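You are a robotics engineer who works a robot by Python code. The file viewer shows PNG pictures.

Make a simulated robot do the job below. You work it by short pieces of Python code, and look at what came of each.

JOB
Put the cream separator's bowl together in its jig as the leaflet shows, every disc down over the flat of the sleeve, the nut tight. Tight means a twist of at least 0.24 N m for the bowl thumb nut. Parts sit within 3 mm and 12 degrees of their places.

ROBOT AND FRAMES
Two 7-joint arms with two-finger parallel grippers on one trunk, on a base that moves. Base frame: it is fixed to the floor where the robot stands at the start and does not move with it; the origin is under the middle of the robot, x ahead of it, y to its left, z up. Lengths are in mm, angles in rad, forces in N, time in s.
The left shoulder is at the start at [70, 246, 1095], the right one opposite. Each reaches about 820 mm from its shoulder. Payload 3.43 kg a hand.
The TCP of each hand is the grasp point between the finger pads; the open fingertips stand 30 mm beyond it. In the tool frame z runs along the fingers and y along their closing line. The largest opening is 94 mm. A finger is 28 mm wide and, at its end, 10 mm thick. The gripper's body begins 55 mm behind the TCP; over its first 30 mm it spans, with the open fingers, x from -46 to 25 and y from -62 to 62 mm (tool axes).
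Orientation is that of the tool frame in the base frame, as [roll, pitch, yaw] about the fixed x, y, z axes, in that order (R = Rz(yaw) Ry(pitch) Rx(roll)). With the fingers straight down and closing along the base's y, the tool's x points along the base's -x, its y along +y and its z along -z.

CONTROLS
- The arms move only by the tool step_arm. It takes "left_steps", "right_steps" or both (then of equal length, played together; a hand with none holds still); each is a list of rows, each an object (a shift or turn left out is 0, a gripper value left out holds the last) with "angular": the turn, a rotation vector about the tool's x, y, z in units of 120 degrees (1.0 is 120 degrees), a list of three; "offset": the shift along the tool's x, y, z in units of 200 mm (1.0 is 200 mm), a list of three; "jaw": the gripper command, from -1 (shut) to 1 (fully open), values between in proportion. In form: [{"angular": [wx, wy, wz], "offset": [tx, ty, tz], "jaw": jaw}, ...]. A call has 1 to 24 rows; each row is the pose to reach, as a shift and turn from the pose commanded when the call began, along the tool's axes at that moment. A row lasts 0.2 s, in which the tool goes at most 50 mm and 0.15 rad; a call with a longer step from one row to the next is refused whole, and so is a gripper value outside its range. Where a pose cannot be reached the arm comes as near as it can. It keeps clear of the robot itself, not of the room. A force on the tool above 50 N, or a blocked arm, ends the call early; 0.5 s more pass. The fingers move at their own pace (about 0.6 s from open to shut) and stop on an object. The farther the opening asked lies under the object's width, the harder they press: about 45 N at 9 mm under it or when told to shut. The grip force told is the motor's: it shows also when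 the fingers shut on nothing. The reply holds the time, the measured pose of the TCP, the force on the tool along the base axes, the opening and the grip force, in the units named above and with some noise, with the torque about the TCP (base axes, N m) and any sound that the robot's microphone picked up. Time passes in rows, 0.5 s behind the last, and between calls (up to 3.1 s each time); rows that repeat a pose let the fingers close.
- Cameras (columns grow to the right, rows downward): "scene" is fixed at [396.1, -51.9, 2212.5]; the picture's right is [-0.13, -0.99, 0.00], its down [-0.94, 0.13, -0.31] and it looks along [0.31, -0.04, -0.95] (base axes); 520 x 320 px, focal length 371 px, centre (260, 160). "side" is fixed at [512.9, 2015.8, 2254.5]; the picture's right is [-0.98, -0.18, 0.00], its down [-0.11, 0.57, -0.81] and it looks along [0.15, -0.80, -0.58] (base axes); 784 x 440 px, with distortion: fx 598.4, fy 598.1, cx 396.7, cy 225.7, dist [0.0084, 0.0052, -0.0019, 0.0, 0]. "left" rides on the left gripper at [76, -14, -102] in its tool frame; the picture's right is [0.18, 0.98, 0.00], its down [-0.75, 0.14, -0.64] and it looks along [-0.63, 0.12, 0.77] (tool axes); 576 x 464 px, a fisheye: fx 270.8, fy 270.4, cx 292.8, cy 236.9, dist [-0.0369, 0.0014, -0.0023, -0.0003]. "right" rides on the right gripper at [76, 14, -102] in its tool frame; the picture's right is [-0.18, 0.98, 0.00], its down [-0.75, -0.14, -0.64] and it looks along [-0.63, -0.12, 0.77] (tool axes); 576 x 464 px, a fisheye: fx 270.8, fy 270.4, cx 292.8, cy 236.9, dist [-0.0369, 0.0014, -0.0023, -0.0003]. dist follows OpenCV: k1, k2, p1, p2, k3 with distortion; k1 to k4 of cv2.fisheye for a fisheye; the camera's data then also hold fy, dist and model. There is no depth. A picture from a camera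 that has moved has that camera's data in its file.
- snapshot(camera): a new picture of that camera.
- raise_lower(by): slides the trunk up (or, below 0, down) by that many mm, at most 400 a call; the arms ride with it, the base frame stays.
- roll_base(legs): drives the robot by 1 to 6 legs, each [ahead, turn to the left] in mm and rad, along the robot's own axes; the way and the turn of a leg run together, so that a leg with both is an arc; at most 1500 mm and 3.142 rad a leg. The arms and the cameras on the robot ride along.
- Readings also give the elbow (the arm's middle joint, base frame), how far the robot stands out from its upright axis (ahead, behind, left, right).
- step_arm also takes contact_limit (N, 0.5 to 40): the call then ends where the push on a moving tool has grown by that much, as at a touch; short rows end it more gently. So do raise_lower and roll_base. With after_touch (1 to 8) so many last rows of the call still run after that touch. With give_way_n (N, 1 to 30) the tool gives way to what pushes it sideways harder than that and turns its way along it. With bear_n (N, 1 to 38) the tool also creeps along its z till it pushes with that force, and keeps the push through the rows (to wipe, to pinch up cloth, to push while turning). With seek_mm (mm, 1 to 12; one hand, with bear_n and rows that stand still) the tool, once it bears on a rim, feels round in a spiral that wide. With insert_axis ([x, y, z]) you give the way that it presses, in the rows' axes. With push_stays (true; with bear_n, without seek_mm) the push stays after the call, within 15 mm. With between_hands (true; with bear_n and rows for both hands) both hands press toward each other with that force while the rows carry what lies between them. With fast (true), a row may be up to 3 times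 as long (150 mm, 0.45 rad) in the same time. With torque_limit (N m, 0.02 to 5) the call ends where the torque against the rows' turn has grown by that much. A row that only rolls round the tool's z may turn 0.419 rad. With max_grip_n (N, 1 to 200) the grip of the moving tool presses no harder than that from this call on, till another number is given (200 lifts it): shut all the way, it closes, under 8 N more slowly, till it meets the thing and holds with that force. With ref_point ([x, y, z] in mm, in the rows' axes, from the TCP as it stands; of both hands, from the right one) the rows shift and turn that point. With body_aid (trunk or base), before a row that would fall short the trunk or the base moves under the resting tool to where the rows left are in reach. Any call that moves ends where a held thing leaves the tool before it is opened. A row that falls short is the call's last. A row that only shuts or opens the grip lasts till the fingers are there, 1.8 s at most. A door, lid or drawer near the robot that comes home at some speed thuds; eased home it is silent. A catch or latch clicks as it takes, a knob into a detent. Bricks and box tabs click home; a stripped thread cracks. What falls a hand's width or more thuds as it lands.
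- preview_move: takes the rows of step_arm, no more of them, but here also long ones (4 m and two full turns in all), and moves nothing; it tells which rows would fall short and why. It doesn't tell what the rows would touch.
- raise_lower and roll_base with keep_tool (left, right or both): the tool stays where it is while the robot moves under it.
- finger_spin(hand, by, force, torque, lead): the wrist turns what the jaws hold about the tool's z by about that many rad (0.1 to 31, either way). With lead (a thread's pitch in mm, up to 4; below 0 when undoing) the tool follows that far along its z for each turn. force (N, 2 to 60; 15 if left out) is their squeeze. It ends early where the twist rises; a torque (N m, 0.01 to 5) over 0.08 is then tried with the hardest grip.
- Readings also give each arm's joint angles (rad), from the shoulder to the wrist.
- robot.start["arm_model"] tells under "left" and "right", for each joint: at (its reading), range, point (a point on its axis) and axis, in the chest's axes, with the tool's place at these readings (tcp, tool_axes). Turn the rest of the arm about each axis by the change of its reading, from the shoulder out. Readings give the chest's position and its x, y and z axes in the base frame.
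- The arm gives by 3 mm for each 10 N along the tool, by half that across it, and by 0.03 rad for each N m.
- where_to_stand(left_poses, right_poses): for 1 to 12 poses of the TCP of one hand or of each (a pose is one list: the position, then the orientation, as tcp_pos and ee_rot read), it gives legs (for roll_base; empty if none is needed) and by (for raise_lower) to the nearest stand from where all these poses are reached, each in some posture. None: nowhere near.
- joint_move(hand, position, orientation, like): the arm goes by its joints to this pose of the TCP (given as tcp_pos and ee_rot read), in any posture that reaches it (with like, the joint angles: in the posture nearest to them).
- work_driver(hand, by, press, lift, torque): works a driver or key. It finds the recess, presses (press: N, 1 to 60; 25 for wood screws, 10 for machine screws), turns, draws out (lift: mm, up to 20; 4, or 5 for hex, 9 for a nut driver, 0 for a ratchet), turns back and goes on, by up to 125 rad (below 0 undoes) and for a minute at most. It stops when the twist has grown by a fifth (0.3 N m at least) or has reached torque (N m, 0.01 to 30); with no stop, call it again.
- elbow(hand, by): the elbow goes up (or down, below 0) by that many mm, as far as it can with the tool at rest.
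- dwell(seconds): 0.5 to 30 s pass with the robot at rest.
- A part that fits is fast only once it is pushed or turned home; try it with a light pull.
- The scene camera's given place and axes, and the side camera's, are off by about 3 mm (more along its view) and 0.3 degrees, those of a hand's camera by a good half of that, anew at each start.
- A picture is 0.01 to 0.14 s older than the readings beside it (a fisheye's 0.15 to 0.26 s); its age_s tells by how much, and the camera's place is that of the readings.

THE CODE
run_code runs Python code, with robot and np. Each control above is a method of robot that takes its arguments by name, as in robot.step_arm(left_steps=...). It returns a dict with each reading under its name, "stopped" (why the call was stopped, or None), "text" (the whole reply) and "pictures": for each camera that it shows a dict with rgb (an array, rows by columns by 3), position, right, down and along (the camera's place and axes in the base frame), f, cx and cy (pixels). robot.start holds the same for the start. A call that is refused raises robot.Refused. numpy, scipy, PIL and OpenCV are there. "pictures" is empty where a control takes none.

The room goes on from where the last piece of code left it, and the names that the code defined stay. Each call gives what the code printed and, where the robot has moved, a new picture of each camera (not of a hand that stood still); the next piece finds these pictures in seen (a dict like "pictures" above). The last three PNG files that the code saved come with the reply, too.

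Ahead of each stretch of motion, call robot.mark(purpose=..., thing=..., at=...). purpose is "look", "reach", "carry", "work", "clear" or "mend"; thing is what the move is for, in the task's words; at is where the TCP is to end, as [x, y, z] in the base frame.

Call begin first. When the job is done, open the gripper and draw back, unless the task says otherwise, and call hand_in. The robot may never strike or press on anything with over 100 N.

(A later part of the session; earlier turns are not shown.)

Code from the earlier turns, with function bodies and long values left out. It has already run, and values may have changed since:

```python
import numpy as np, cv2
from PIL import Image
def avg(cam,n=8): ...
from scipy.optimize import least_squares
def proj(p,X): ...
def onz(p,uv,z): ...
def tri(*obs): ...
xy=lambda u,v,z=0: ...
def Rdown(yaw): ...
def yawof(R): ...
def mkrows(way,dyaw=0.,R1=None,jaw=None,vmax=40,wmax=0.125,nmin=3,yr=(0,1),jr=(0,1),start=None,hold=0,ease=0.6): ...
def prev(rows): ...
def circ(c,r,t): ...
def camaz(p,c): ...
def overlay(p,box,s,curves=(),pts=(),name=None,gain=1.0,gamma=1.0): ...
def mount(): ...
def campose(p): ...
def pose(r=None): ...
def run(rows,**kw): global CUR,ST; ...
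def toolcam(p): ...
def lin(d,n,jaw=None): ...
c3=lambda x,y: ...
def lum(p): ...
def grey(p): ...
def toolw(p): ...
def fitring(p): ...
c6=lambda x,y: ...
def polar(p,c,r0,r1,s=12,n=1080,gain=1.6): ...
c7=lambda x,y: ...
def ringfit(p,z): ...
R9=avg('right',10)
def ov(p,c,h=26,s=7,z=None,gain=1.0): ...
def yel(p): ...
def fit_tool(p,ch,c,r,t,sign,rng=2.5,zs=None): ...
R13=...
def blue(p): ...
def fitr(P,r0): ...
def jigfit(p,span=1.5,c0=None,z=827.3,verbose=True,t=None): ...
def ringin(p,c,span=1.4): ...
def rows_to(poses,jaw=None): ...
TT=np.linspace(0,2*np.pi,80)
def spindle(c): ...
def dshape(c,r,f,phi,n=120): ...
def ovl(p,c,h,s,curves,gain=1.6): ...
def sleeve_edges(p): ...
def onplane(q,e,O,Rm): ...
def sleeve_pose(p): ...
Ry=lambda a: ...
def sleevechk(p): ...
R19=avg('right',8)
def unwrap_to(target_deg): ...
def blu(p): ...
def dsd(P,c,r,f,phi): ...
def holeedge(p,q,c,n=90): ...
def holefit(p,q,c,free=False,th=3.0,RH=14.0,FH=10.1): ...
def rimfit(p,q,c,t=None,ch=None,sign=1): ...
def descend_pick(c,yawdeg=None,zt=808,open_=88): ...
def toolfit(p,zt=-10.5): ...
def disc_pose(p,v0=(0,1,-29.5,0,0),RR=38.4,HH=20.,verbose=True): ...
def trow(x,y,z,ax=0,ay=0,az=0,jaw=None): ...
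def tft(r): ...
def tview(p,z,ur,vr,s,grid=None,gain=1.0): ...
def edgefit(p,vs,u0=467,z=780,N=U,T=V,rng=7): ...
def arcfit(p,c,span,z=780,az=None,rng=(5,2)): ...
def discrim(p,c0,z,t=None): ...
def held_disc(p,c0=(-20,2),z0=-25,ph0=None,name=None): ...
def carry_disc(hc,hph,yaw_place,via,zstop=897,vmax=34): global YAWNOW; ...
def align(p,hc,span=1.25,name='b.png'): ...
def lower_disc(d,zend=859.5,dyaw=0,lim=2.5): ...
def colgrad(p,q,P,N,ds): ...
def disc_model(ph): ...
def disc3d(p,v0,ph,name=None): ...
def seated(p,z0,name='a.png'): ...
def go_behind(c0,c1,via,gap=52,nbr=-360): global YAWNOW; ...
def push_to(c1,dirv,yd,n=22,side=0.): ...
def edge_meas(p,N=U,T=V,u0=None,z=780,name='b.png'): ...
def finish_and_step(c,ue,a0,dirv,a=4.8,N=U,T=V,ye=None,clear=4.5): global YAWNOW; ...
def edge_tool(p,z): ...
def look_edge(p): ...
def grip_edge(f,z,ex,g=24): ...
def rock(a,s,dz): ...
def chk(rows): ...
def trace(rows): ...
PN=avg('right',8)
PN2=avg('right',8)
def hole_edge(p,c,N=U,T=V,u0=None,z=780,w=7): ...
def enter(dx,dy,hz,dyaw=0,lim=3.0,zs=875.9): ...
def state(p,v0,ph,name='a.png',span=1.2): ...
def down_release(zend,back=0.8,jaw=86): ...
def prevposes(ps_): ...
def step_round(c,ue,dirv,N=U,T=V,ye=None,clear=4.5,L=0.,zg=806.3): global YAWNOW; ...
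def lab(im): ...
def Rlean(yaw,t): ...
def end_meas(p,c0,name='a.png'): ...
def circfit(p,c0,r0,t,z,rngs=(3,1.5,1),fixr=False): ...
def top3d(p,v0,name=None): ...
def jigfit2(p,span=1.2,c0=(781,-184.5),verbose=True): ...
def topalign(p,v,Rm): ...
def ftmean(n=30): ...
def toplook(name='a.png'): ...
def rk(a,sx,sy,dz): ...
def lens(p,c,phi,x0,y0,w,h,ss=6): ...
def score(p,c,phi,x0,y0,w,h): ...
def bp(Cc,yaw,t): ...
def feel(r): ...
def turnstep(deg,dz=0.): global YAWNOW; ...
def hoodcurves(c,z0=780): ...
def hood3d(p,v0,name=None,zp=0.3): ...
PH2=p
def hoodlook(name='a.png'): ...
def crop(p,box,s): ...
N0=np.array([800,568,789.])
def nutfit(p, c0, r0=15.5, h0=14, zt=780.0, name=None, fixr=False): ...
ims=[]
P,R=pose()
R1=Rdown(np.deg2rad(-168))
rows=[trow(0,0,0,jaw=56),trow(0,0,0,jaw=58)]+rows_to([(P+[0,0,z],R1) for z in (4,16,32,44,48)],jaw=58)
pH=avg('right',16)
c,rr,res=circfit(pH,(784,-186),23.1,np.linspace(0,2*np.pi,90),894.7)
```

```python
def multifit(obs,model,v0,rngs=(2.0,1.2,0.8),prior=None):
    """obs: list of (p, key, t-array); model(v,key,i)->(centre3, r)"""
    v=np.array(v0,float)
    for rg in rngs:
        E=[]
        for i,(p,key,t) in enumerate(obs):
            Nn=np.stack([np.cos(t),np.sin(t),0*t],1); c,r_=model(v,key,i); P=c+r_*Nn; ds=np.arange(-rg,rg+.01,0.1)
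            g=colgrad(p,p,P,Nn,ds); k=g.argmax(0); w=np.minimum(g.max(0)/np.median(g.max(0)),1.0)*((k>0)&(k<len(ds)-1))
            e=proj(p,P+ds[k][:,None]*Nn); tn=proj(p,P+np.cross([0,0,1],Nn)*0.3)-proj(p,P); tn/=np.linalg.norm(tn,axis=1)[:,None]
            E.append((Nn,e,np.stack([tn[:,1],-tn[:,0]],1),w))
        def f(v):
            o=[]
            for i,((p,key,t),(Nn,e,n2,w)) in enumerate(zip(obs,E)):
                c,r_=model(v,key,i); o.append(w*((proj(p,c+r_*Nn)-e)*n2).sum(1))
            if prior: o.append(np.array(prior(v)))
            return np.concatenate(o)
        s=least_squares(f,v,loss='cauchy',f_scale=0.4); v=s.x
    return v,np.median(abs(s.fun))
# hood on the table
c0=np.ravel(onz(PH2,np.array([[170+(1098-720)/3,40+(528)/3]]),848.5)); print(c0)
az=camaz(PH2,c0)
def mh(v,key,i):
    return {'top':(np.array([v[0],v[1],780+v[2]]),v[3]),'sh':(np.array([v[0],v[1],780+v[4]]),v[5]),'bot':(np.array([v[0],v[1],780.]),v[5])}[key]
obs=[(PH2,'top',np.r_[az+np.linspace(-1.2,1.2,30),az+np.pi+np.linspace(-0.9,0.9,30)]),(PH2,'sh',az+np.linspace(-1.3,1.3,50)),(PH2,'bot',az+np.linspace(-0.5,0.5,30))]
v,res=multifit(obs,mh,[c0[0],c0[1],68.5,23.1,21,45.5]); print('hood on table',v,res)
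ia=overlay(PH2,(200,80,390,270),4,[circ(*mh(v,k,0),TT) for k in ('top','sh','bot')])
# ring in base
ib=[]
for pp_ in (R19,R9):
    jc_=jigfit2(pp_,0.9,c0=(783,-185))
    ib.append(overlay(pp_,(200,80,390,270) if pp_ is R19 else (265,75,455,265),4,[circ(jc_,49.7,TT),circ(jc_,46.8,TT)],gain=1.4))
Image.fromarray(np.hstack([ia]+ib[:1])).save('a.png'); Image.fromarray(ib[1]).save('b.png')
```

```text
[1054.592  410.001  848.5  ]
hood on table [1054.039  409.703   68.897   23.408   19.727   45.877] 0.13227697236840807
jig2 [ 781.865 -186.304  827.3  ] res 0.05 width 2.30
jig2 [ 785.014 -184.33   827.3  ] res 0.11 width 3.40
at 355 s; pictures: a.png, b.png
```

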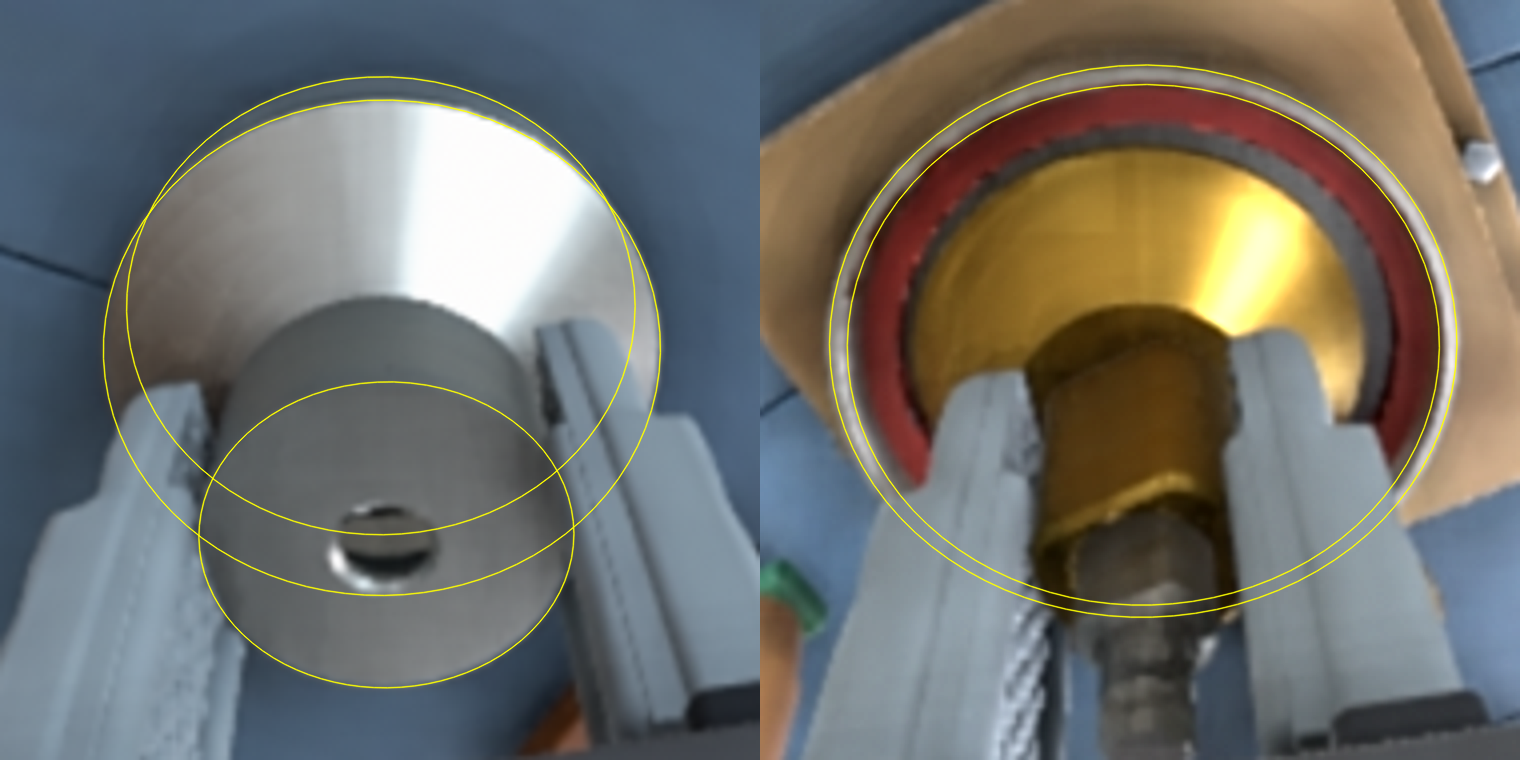

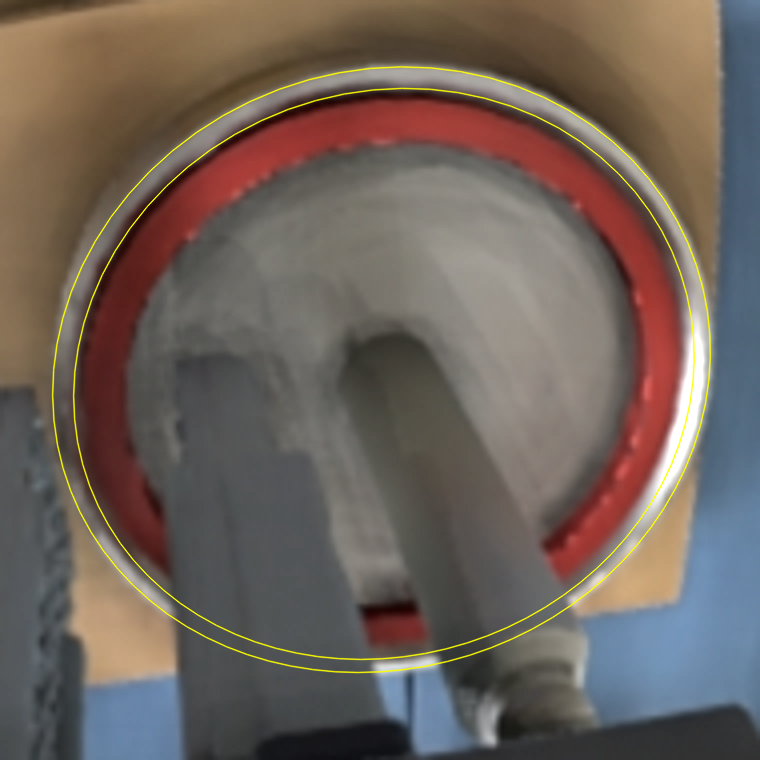

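```python
pics=[R9,R19,R13]; J=[jigfit2(p_,0.9,c0=(783,-185)) for p_ in pics]
def mr(v,key,i):
    j=key[1]; c=np.array([v[6+2*j],v[7+2*j],827.3+v[12+j]])
    if key[0]=='ro': return c,v[4]
    if key[0]=='ri': return c,v[5]
    if key[0]=='in': return c+[v[0],v[1],v[2]],v[3]
obs=[]
for j,p_ in enumerate(pics):
    az=camaz(p_,J[j]); 
    t={0:az+np.linspace(-1.6,1.6,70),1:az+np.linspace(-1.7,1.7,70),2:az+np.linspace(-1.5,1.5,60)}[j]
    obs+=[(p_,('ro',j),t),(p_,('ri',j),t),(p_,('in',j),t)]
v0=[0,0,-2,39.5,49.7,46.8]+[x for j in J for x in j[:2]]+[0,0,0]
v,res=multifit(obs,mr,v0,rngs=(1.4,1.0,0.7),prior=lambda v:[v[12]*1,v[13]*1,v[14]*1]); print(v,res)
ims=[overlay(p_,b_,4,[circ(*mr(v,(k,j),0),TT) for k in ('ro','ri','in')],gain=1.4) for j,(p_,b_) in enumerate(zip(pics[:2],[(265,75,455,265),(200,80,390,270)]))]
Image.fromarray(np.hstack(ims)).save('a.png')
Image.fromarray(np.clip(crop(R9,(335,205,415,255),14)*1.5,0,255).astype(np.uint8)).save('b.png')
```

```text
jig2 [ 785.014 -184.33   827.3  ] res 0.11 width 3.40
jig2 [ 781.865 -186.304  827.3  ] res 0.05 width 2.30
jig2 [ 784.846 -188.281  827.3  ] res 0.06 width 3.50
[  -0.322   -1.105   -3.52    39.955   50.2     47.829  785.13  -184.637  781.417 -185.603  784.155 -189.012    0.088    0.038   -2.42 ] 0.22548961672558743
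at 355 s; pictures: a.png, b.png
```

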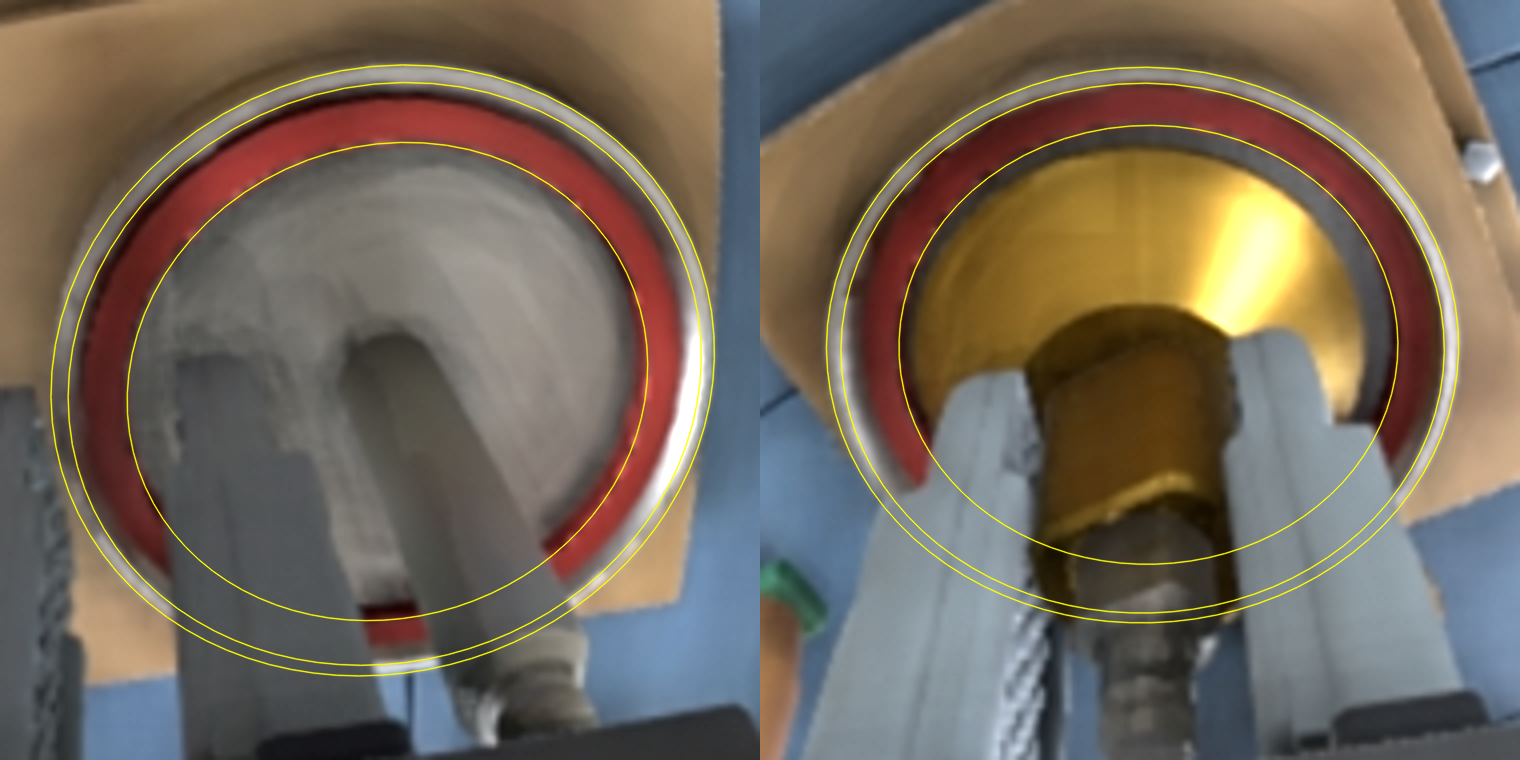

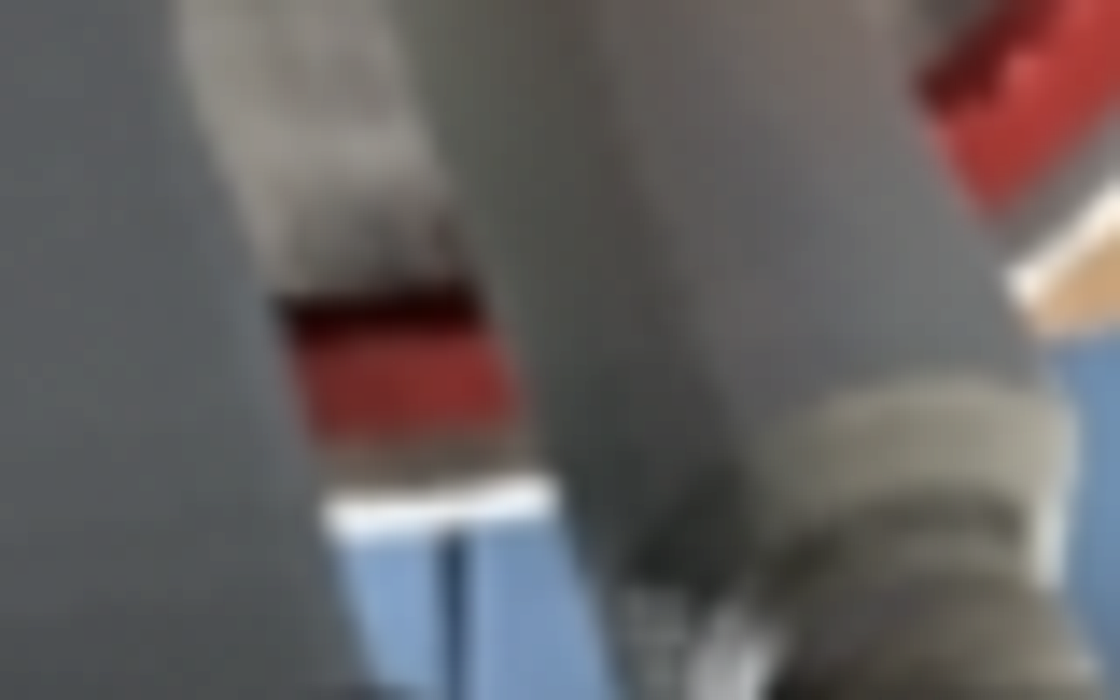

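```python
hood3d(PH2,[0.5,1.1,-5.5,0,0]); print(campose(PH2)[0])
P,R=pose()
NUT=np.array([800,567,793.5])
yn=-150; Rn=Rdown(np.deg2rad(yn))
pre=np.array([NUT[0],NUT[1],842.])-Rn[:,1]*1.0
way=[xy(745,290,948),xy(640,560,925),xy(548,780,875),pre]
rows=mkrows(way,dyaw=np.deg2rad(yn-np.rad2deg(yawof(R))),R1=Rn,jaw=50,vmax=42)
chk(rows); prev(rows); trace(rows)
```

```text
hood top [ 0.475  1.091 -5.163] tilt [12.977  1.596] res 0.11
[1055.065  411.275  855.367]
23 rows, max step 43.5 mm 0.018 rad
23 rows: every row is in reach
[ 785. -169.  948.] [791. 140. 948.] yaw -168 jaw 58
[ 788. -149.  948.] [786. 160. 948.] yaw -167 jaw 58
[ 791. -124.  948.] [779. 184. 948.] yaw -167 jaw 58
[794. -95. 948.] [771. 212. 948.] yaw -166 jaw 57
[797. -63. 948.] [761. 243. 948.] yaw -165 jaw 57
[799. -28. 948.] [750. 276. 948.] yaw -164 jaw 57
[800.  10. 948.] [737. 312. 948.] yaw -163 jaw 56
[801.  50. 946.] [723. 349. 946.] yaw -163 jaw 56
[802.  91. 944.] [708. 388. 944.] yaw -162 jaw 55
[803. 134. 940.] [693. 427. 940.] yaw -161 jaw 55
[803. 177. 936.] [677. 467. 936.] yaw -160 jaw 54
[804. 220. 932.] [661. 508. 932.] yaw -159 jaw 54
[804. 263. 927.] [645. 548. 927.] yaw -158 jaw 54
[804. 306. 921.] [629. 587. 921.] yaw -157 jaw 53
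[804. 347. 915.] [613. 625. 915.] yaw -156 jaw 53
[804. 386. 908.] [598. 661. 908.] yaw -155 jaw 52
[803. 423. 901.] [584. 695. 901.] yaw -154 jaw 52
[803. 457. 893.] [571. 727. 893.] yaw -153 jaw 51
[803. 489. 884.] [558. 756. 884.] yaw -152 jaw 51
[802. 516. 875.] [548. 781. 875.] yaw -151 jaw 51
[801. 538. 864.] [539. 801. 864.] yaw -151 jaw 50
[800. 556. 852.] [531. 817. 852.] yaw -150 jaw 50
[800. 568. 842.] [526. 828. 842.] yaw -150 jaw 50
at 355 s; pictures: scene, side
```

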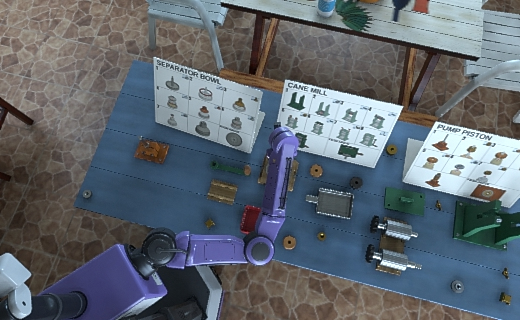

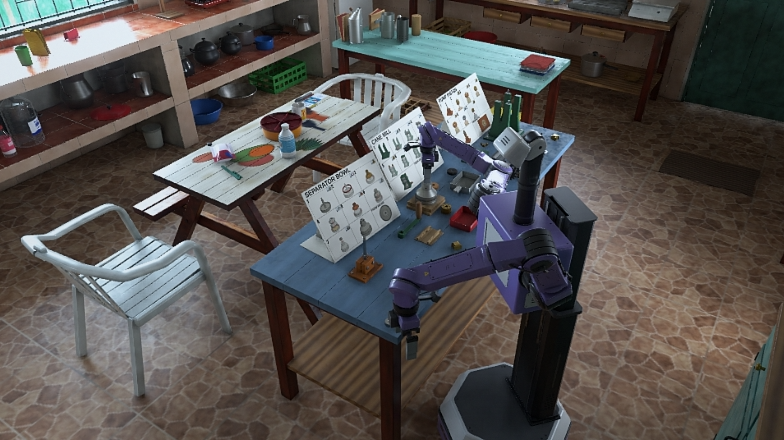

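```python
robot.mark(purpose='reach',thing='bowl thumb nut',at=[800,567,813])
r=run(rows); YAWNOW=yn
pn=avg('right',12)
v=nutfit(pn,(800,567),16.05,13)
P,R=pose(); print('nut off in tool',R[:2,:2].T@(v[:2]-P[:2]))
e=proj(pn,np.array([[v[0],v[1],790]]))[0]; x,y=int(e[0]),int(e[1])
overlay(pn,(x-70,y-60,x+70,y+80),7,[circ([v[0],v[1],780+v[3]],v[2],TT),circ([v[0],v[1],780],v[2],TT),circ([v[0],v[1],780+v[3]],6,TT)],gain=1.4,name='a.png');
```

```text
t 360.6 stopped None | pos [796.8, 566.8, 844.5] rot [-3.14, 0.003, 0.526] yaw -149.9 F [-0.5, -0.4, 0.5] T [-0.01, -0.01, 0.03] w 50.2 g 0.1 
   q [1.915, 0.382, 1.007, 1.756, 1.475, 1.304, 0.789] elbow [802.9, 259.9, 1173.9] chest [354.8, 410.2, 1097.1]
   >> right joints allow a turn about the tool's z of: [2.269, -3.665]
   cam-pose [797.085 567.956 842.701] yaw -150.0 tilt [-4.136  3.944]
nut [797.056 567.003  17.413  -0.408] res 0.17
nut off in tool [-0.502  0.811]
at 361 s; pictures: scene, right, side, a.png
```

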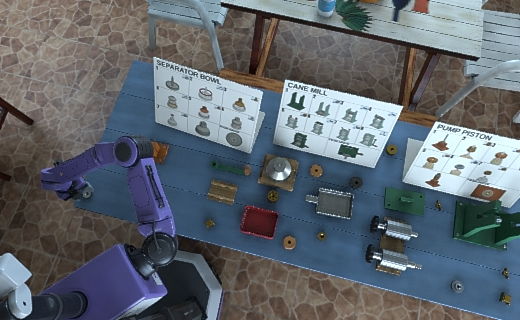

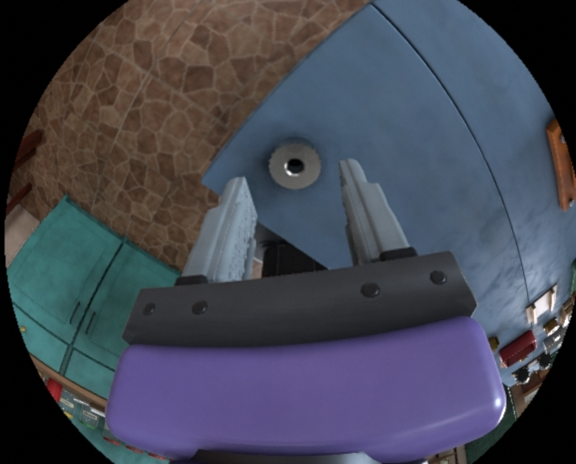

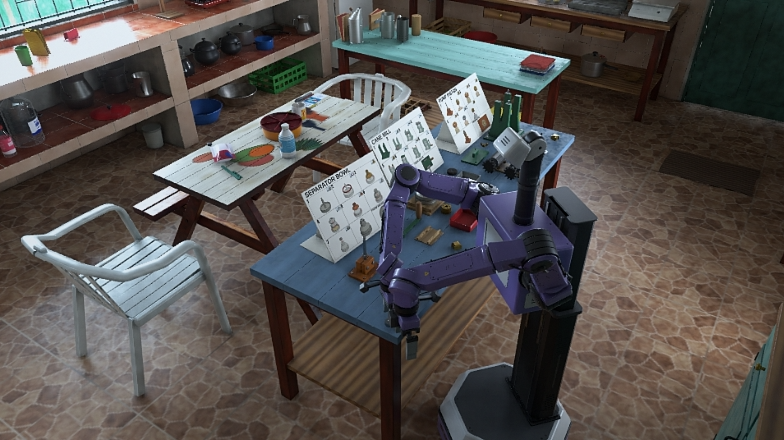

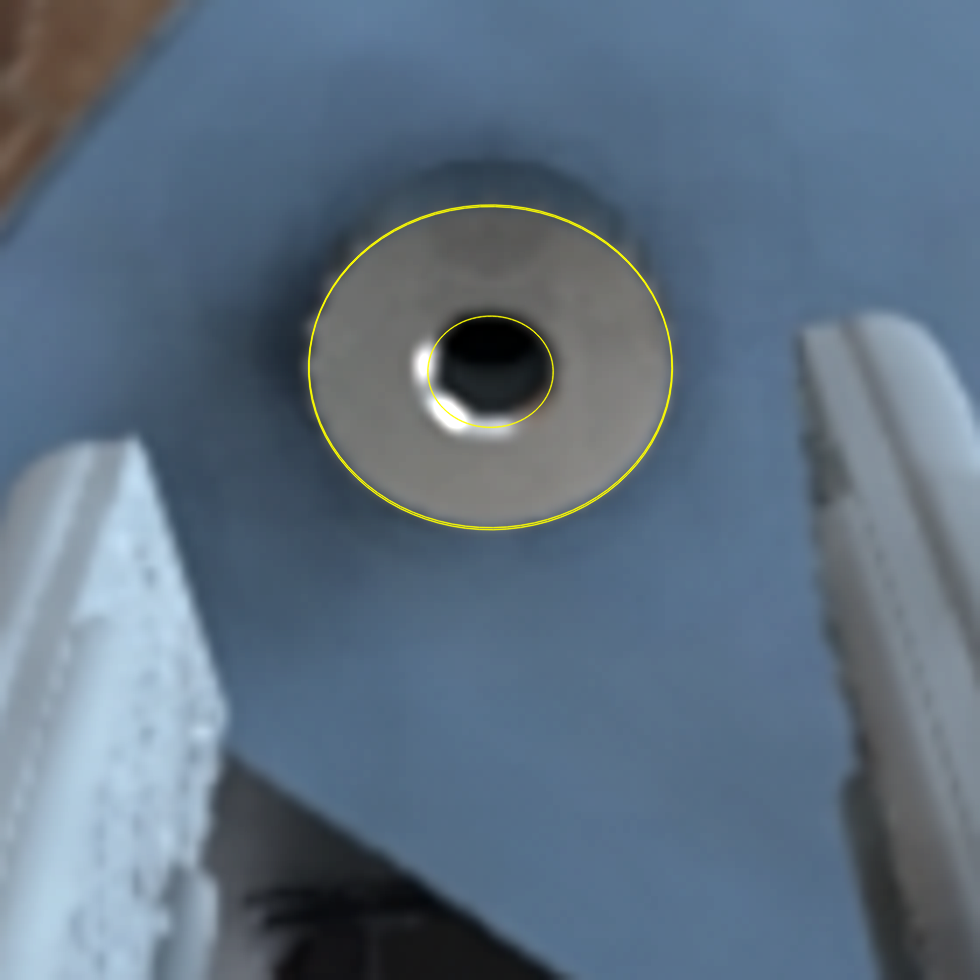

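```python
def nuttop(p,c0,name=None,rfix=16.07,h=13.0):
    az=camaz(p,c0)
    m=lambda v,key,i:{'top':(np.array([v[0],v[1],v[2]]),rfix),'bot':(np.array([v[0],v[1],v[2]-h]),rfix+0.2)}[key]
    v,res=multifit([(p,'top',np.linspace(0,2*np.pi,100,endpoint=False))],m,c0,rngs=(2,1.2,0.8))
    print('nut top',v,'res %.2f'%res)
    if name:
        e=proj(p,v[None])[0]; x,y=int(e[0]),int(e[1])
        overlay(p,(x-70,y-60,x+70,y+80),7,[circ(*m(v,'top',0),TT),circ(*m(v,'bot',0),TT),circ(v,6,TT)],gain=1.4,name=name)
    return v
c0=np.ravel(onz(pn,proj(pn,np.array([[v[0],v[1],779.6]])),793))
vn=nuttop(pn,c0,'a.png')
c,rr,res=circfit(pn,vn,16.07,np.linspace(0,2*np.pi,100),793.2,rngs=(1.5,1)); print(c,rr,res)
P,R=pose(); print('tool off',R.T@(vn-P), R.T@(c-P))
```

```text
nut top [802.775 569.09  792.366] res 0.16
[803.09  569.204 793.2  ] 15.944961069572386 0.10636202634147551
tool off [ 5.574  2.143 50.315] [ 5.902  2.197 49.48 ]
at 361 s; pictures: a.png
```

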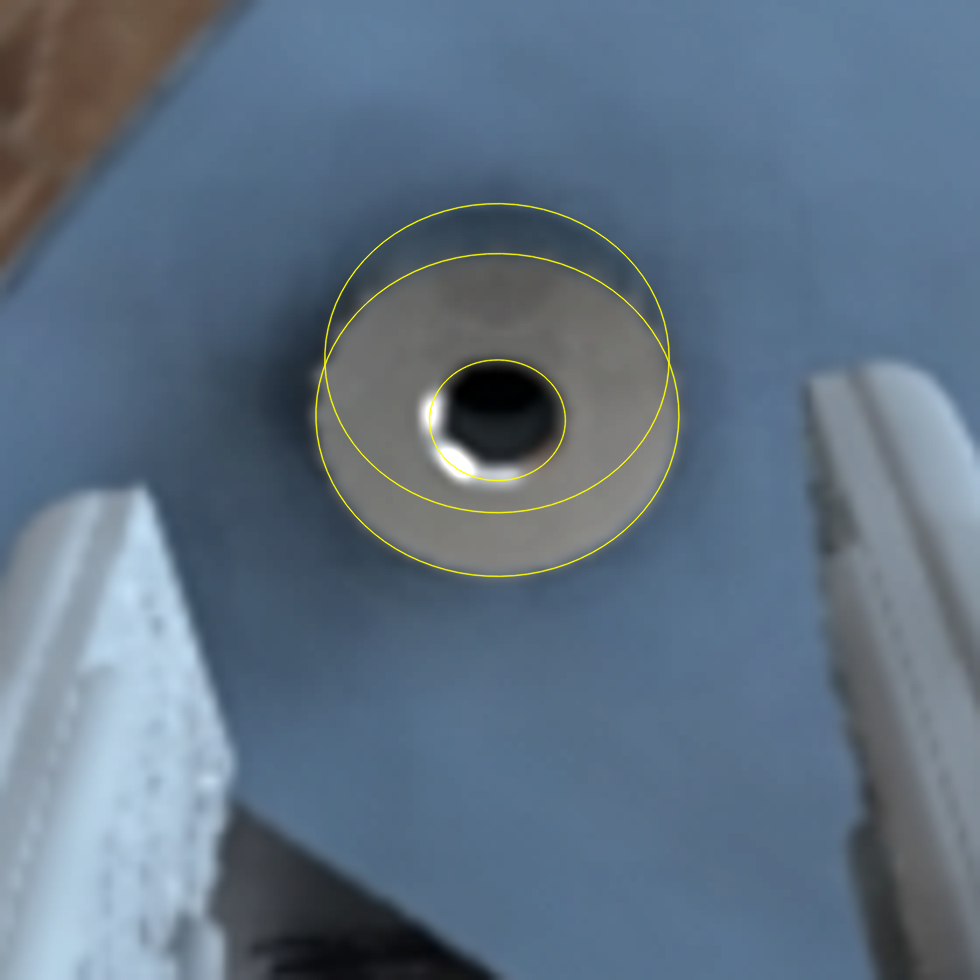

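```python
q=toolw(pn)
cur=[]
for yy in (-25.1+1.3,25.1+1.3):
    cur.append(np.array([[-14,yy,30],[-14,yy,-29.6],[14,yy,-29.6],[14,yy,30]]))
    cur.append(np.array([[0,yy,-29.6],[0,yy,-24]]))
cur=[np.vstack([np.linspace(a,b,20) for a,b in zip(C[:-1],C[1:])]) for C in cur]
a=overlay(q,(200,150,290,280),8,cur,gain=1.2); b=overlay(q,(200,150,290,280),8,[],gain=1.2)
Image.fromarray(np.hstack([a,b])).save('a.png')
a=overlay(q,(320,140,410,270),8,cur,gain=1.2); b=overlay(q,(320,140,410,270),8,[],gain=1.2)
Image.fromarray(np.hstack([a,b])).save('b.png')
```

```text
at 361 s; pictures: a.png, b.png
```

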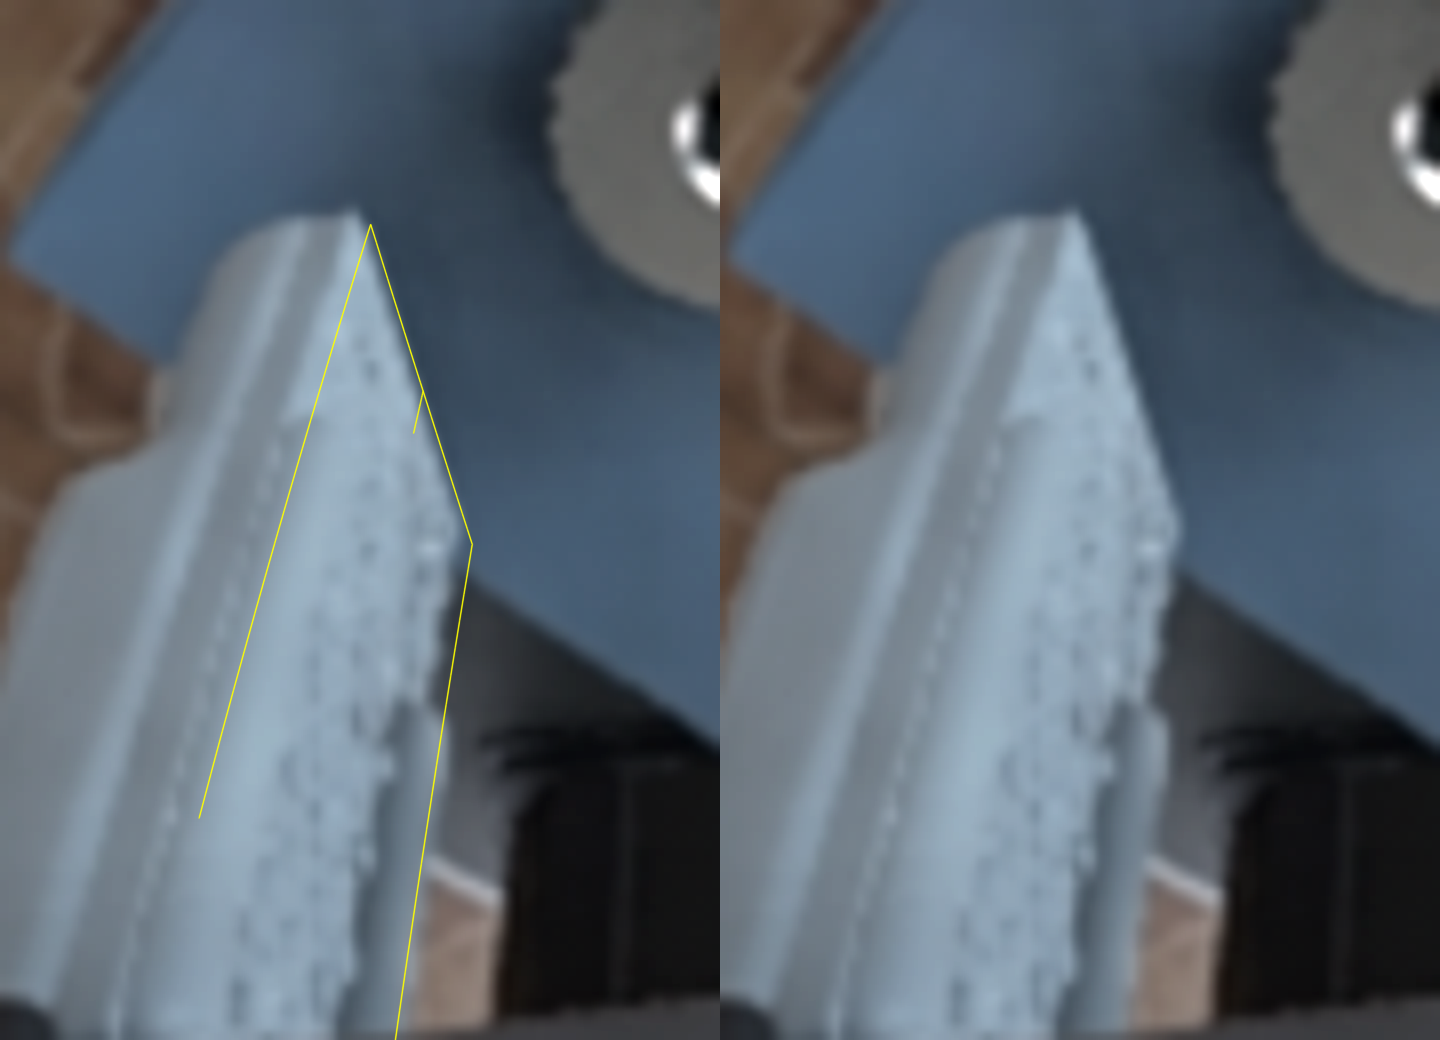

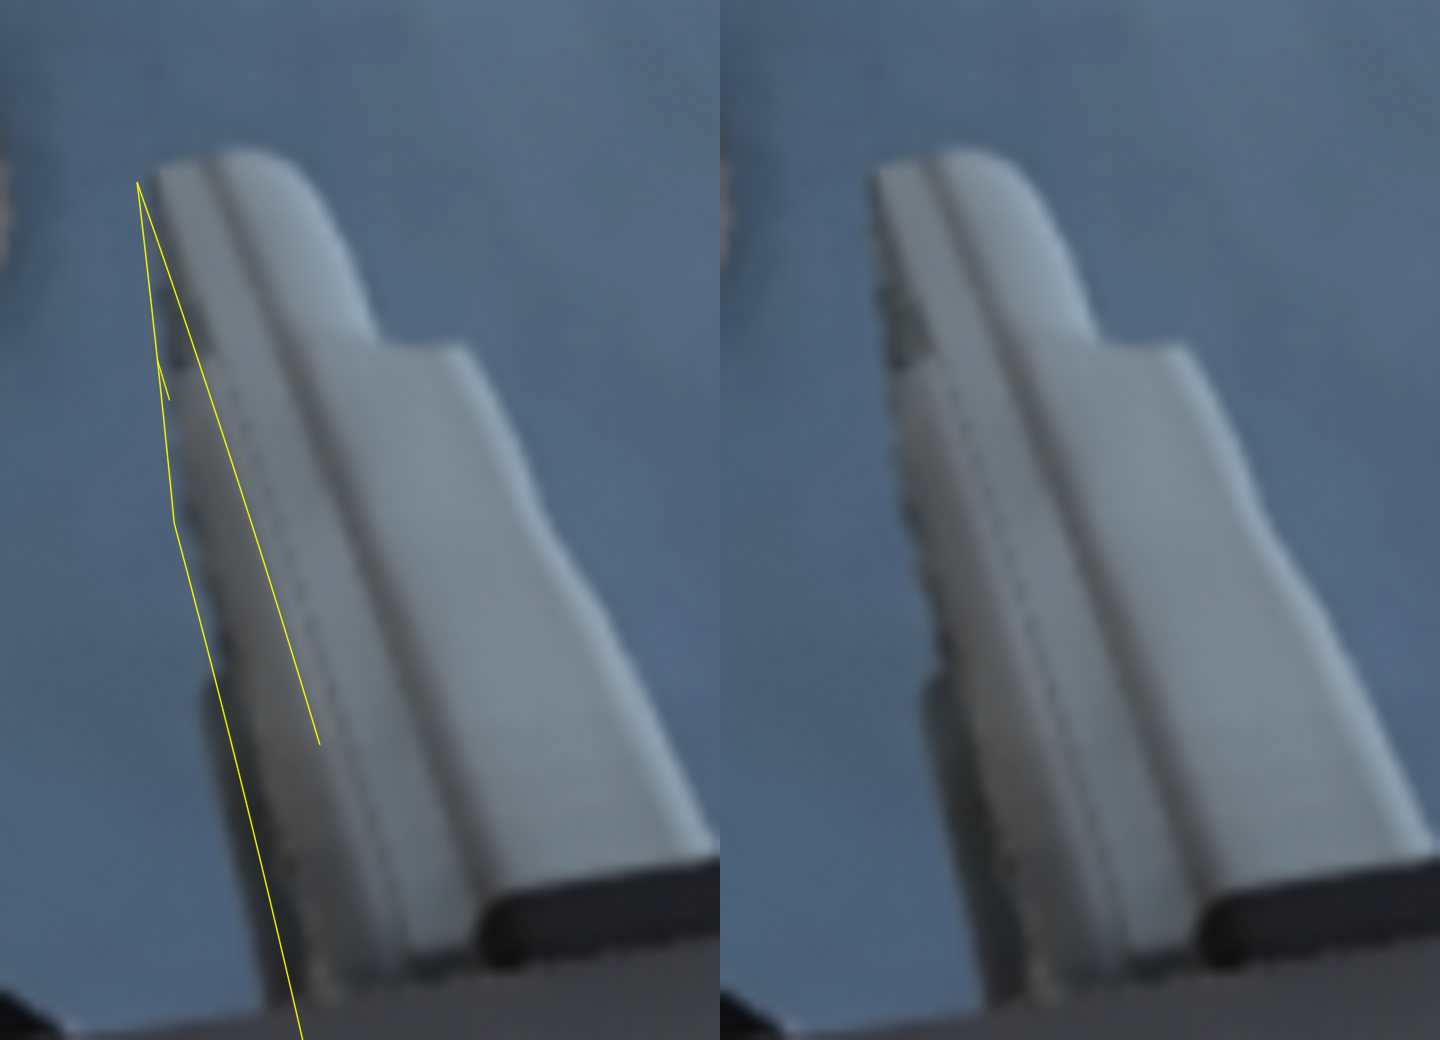

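```python
AX=np.array([0.8,1.35])
rows=[]
for z,g in ((5,0.3),(12,0.7),(19,1),(24,1),(27.5,1),(30,1)):
    rows.append(trow(4.95*g,0.8*g,z,jaw=50-6*min(1,z/24)))
r=run(rows,contact_limit=5)
def nutintool(name='a.png',c0=(0,1.3,-20)):
    p=avg('right',12); q=toolw(p); az=np.pi
    m=lambda v,key,i:(np.array(v[:3]),16.0)
    t=np.r_[np.linspace(-1.0,1.0,40),np.pi+np.linspace(-1.25,1.25,50)]
    q['rgb']=p['rgb']
    v,res=multifit([(q,'top',t)],m,c0,rngs=(3,1.5,0.8))
    print('nut top in tool',v*[-1,1,-1],'res %.2f'%res)
    overlay(q,(225,130,365,270),7,[circ(v,16,TT),circ(v-[0,0,13],16.2,TT),circ(v,6,TT)],gain=1.3,name=name); return p,v
p,v=nutintool()
```

```text
t 362.5 stopped None | pos [802.7, 570.6, 813.9] rot [-3.139, 0.005, 0.526] yaw -149.9 F [0.6, 0.7, 0.0] T [0.05, -0.03, 0.02] w 44.1 g 0.0 
   q [1.85, 0.358, 0.986, 1.709, 1.45, 1.255, 0.799] elbow [806.8, 274.7, 1159.3] chest [354.8, 410.2, 1097.1]
   >> right joints allow a turn about the tool's z of: [2.269, -3.665]
   cam-pose [801.691 570.777 813.645] yaw -149.9 tilt [-3.414  4.033]
nut top in tool [-0.14   1.622 21.074] res 0.15
at 362 s; pictures: scene, right, side, a.png
```

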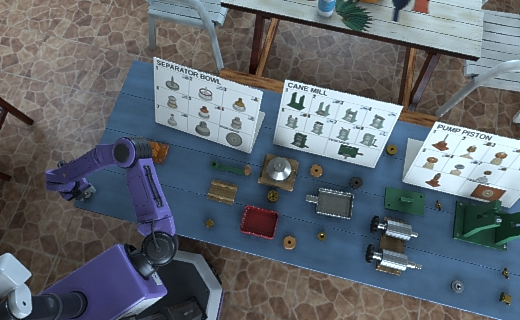

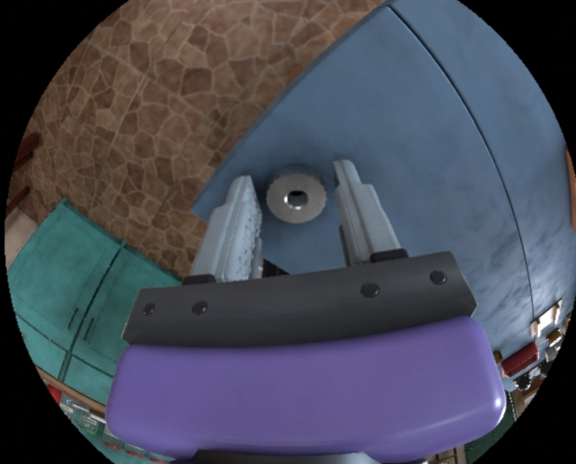

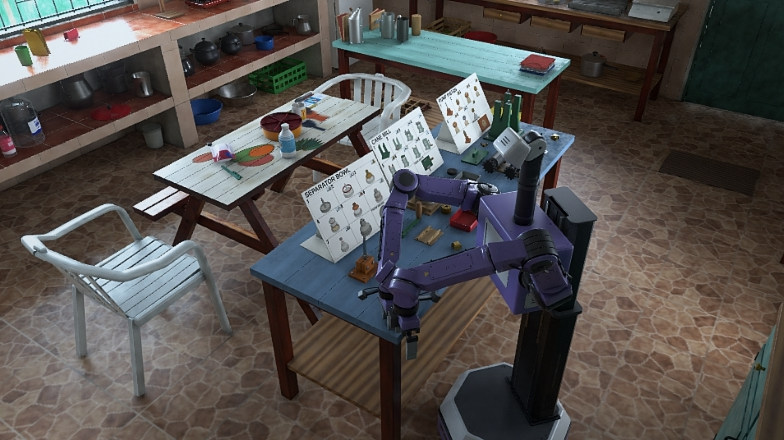

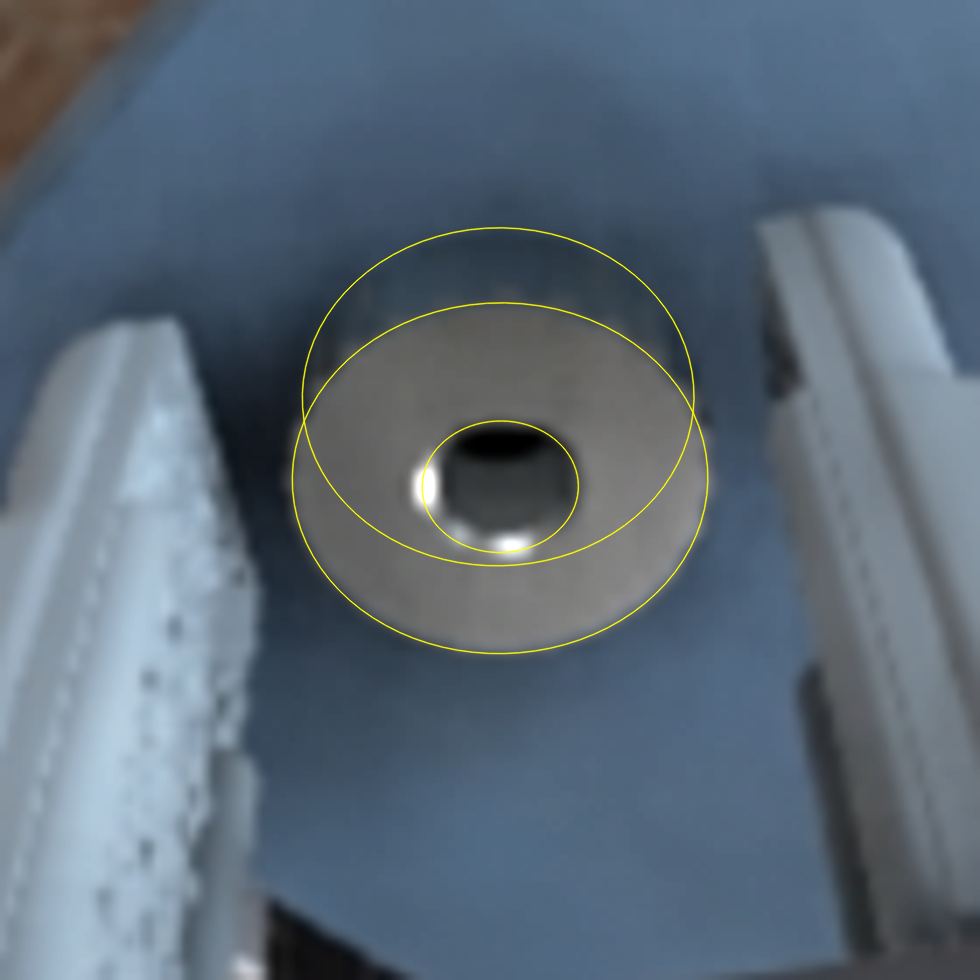

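```python
rows=[trow(-0.95,0.25,1.2,jaw=40)]+[trow(-0.95,0.25,1.2,jaw=0)]*6
r=run(rows,max_grip_n=25)
p,v=nutintool(c0=(-0.6,1.3,-20))
```

```text
t 364.4 stopped None | pos [802.5, 570.6, 812.5] rot [-3.14, 0.005, 0.528] yaw -149.7 F [-0.2, -0.5, 0.3] T [-0.05, 0.0, 0.01] w 30.9 g 21.9 
   q [1.847, 0.354, 0.984, 1.707, 1.449, 1.255, 0.801] elbow [804.7, 272.7, 1160.4] chest [354.7, 410.1, 1097.1]
   >> right joints allow a turn about the tool's z of: [2.269, -3.665]
   cam-pose [801.592 570.484 813.698] yaw -149.8 tilt [-3.022  0.867]
nut top in tool [-0.554  1.217 18.955] res 0.16
at 364 s; pictures: scene, right, side, a.png
```

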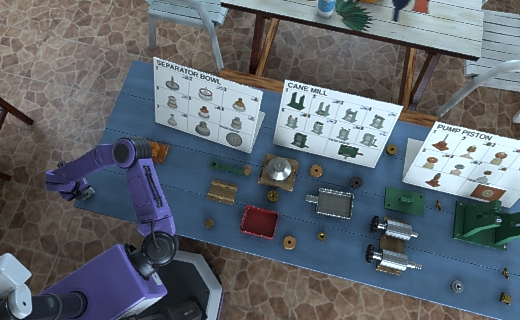

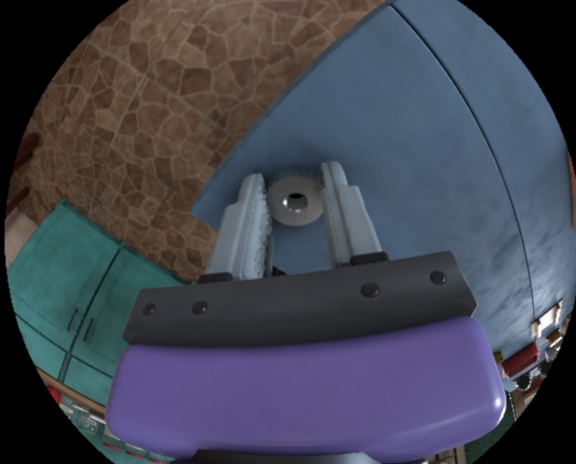

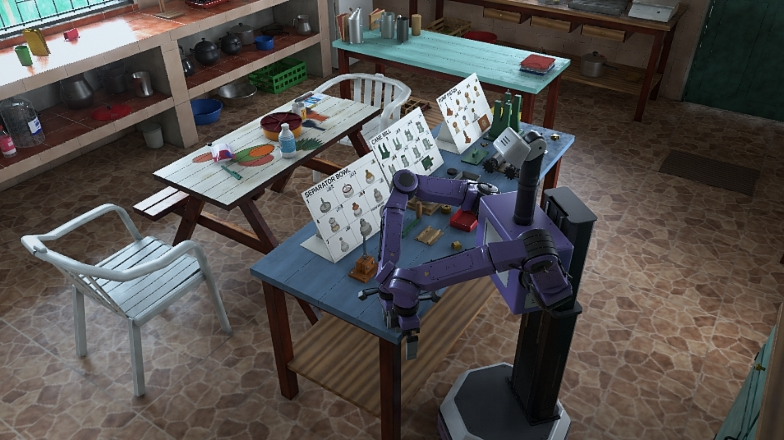

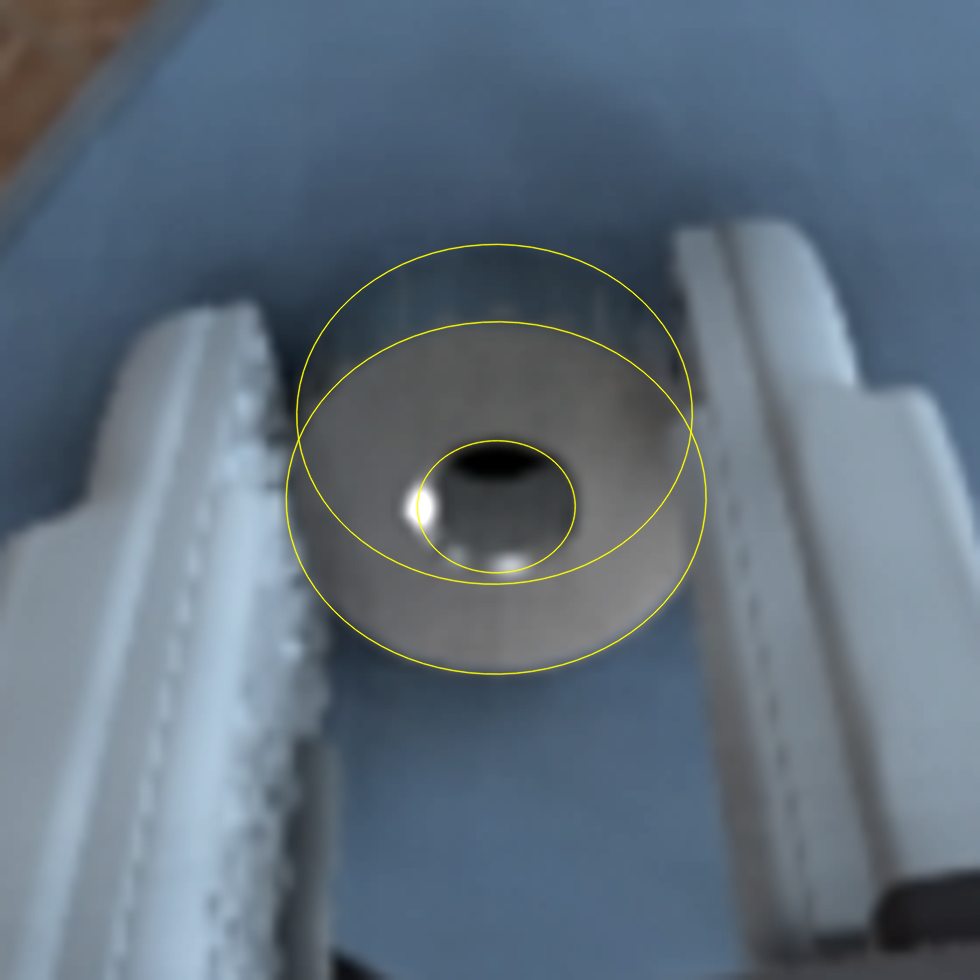

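```python
NT=v.copy()   # nut top in toolw
P,R=pose()
yj=-80; Rj=Rdown(np.deg2rad(yj))
TH=np.array([784.2,-186.8])
end=np.array([TH[0],TH[1],952.])-Rj[:,0]*(-0.8)-Rj[:,1]*1.2
way=[P+[0,-3,25],xy(560,755,895),xy(660,500,945),xy(760,240,962),end]
rows=mkrows(way,dyaw=np.deg2rad(yj-yn),R1=Rj,vmax=42,yr=(0.05,0.95))
chk(rows); prev(rows); trace(rows)
```

```text
24 rows, max step 43.6 mm 0.073 rad
24 rows: every row is in reach
[802. 569. 830.] [527. 830. 830.] yaw -150 jaw nan
[802. 563. 849.] [530. 824. 849.] yaw -150 jaw nan
[802. 545. 865.] [537. 807. 865.] yaw -148 jaw nan
[803. 520. 880.] [547. 785. 880.] yaw -145 jaw nan
[804. 491. 894.] [558. 759. 894.] yaw -142 jaw nan
[804. 458. 904.] [571. 728. 904.] yaw -139 jaw nan
[803. 422. 914.] [584. 694. 914.] yaw -135 jaw nan
[803. 384. 922.] [598. 659. 922.] yaw -131 jaw nan
[802. 343. 929.] [613. 621. 929.] yaw -127 jaw nan
[801. 301. 935.] [628. 582. 935.] yaw -123 jaw nan
[801. 259. 940.] [644. 542. 940.] yaw -119 jaw nan
[800. 215. 945.] [659. 501. 945.] yaw -115 jaw nan
[799. 172. 949.] [675. 461. 949.] yaw -111 jaw nan
[799. 129. 952.] [691. 421. 952.] yaw -107 jaw nan
[798.  86. 956.] [706. 382. 956.] yaw -102 jaw nan
[797.  45. 958.] [721. 343. 958.] yaw -99 jaw nan
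[796.   6. 960.] [735. 307. 960.] yaw -95 jaw nan
[795. -31. 962.] [748. 272. 962.] yaw -91 jaw nan
[794. -66. 962.] [760. 239. 962.] yaw -88 jaw nan
[792. -98. 961.] [771. 209. 961.] yaw -85 jaw nan
[ 790. -126.  959.] [779. 182. 959.] yaw -82 jaw nan
[ 787. -150.  957.] [786. 158. 957.] yaw -80 jaw nan
[ 785. -171.  954.] [791. 139. 954.] yaw -80 jaw nan
[ 783. -186.  952.] [795. 123. 952.] yaw -80 jaw nan
at 364 s; pictures: scene, side
```

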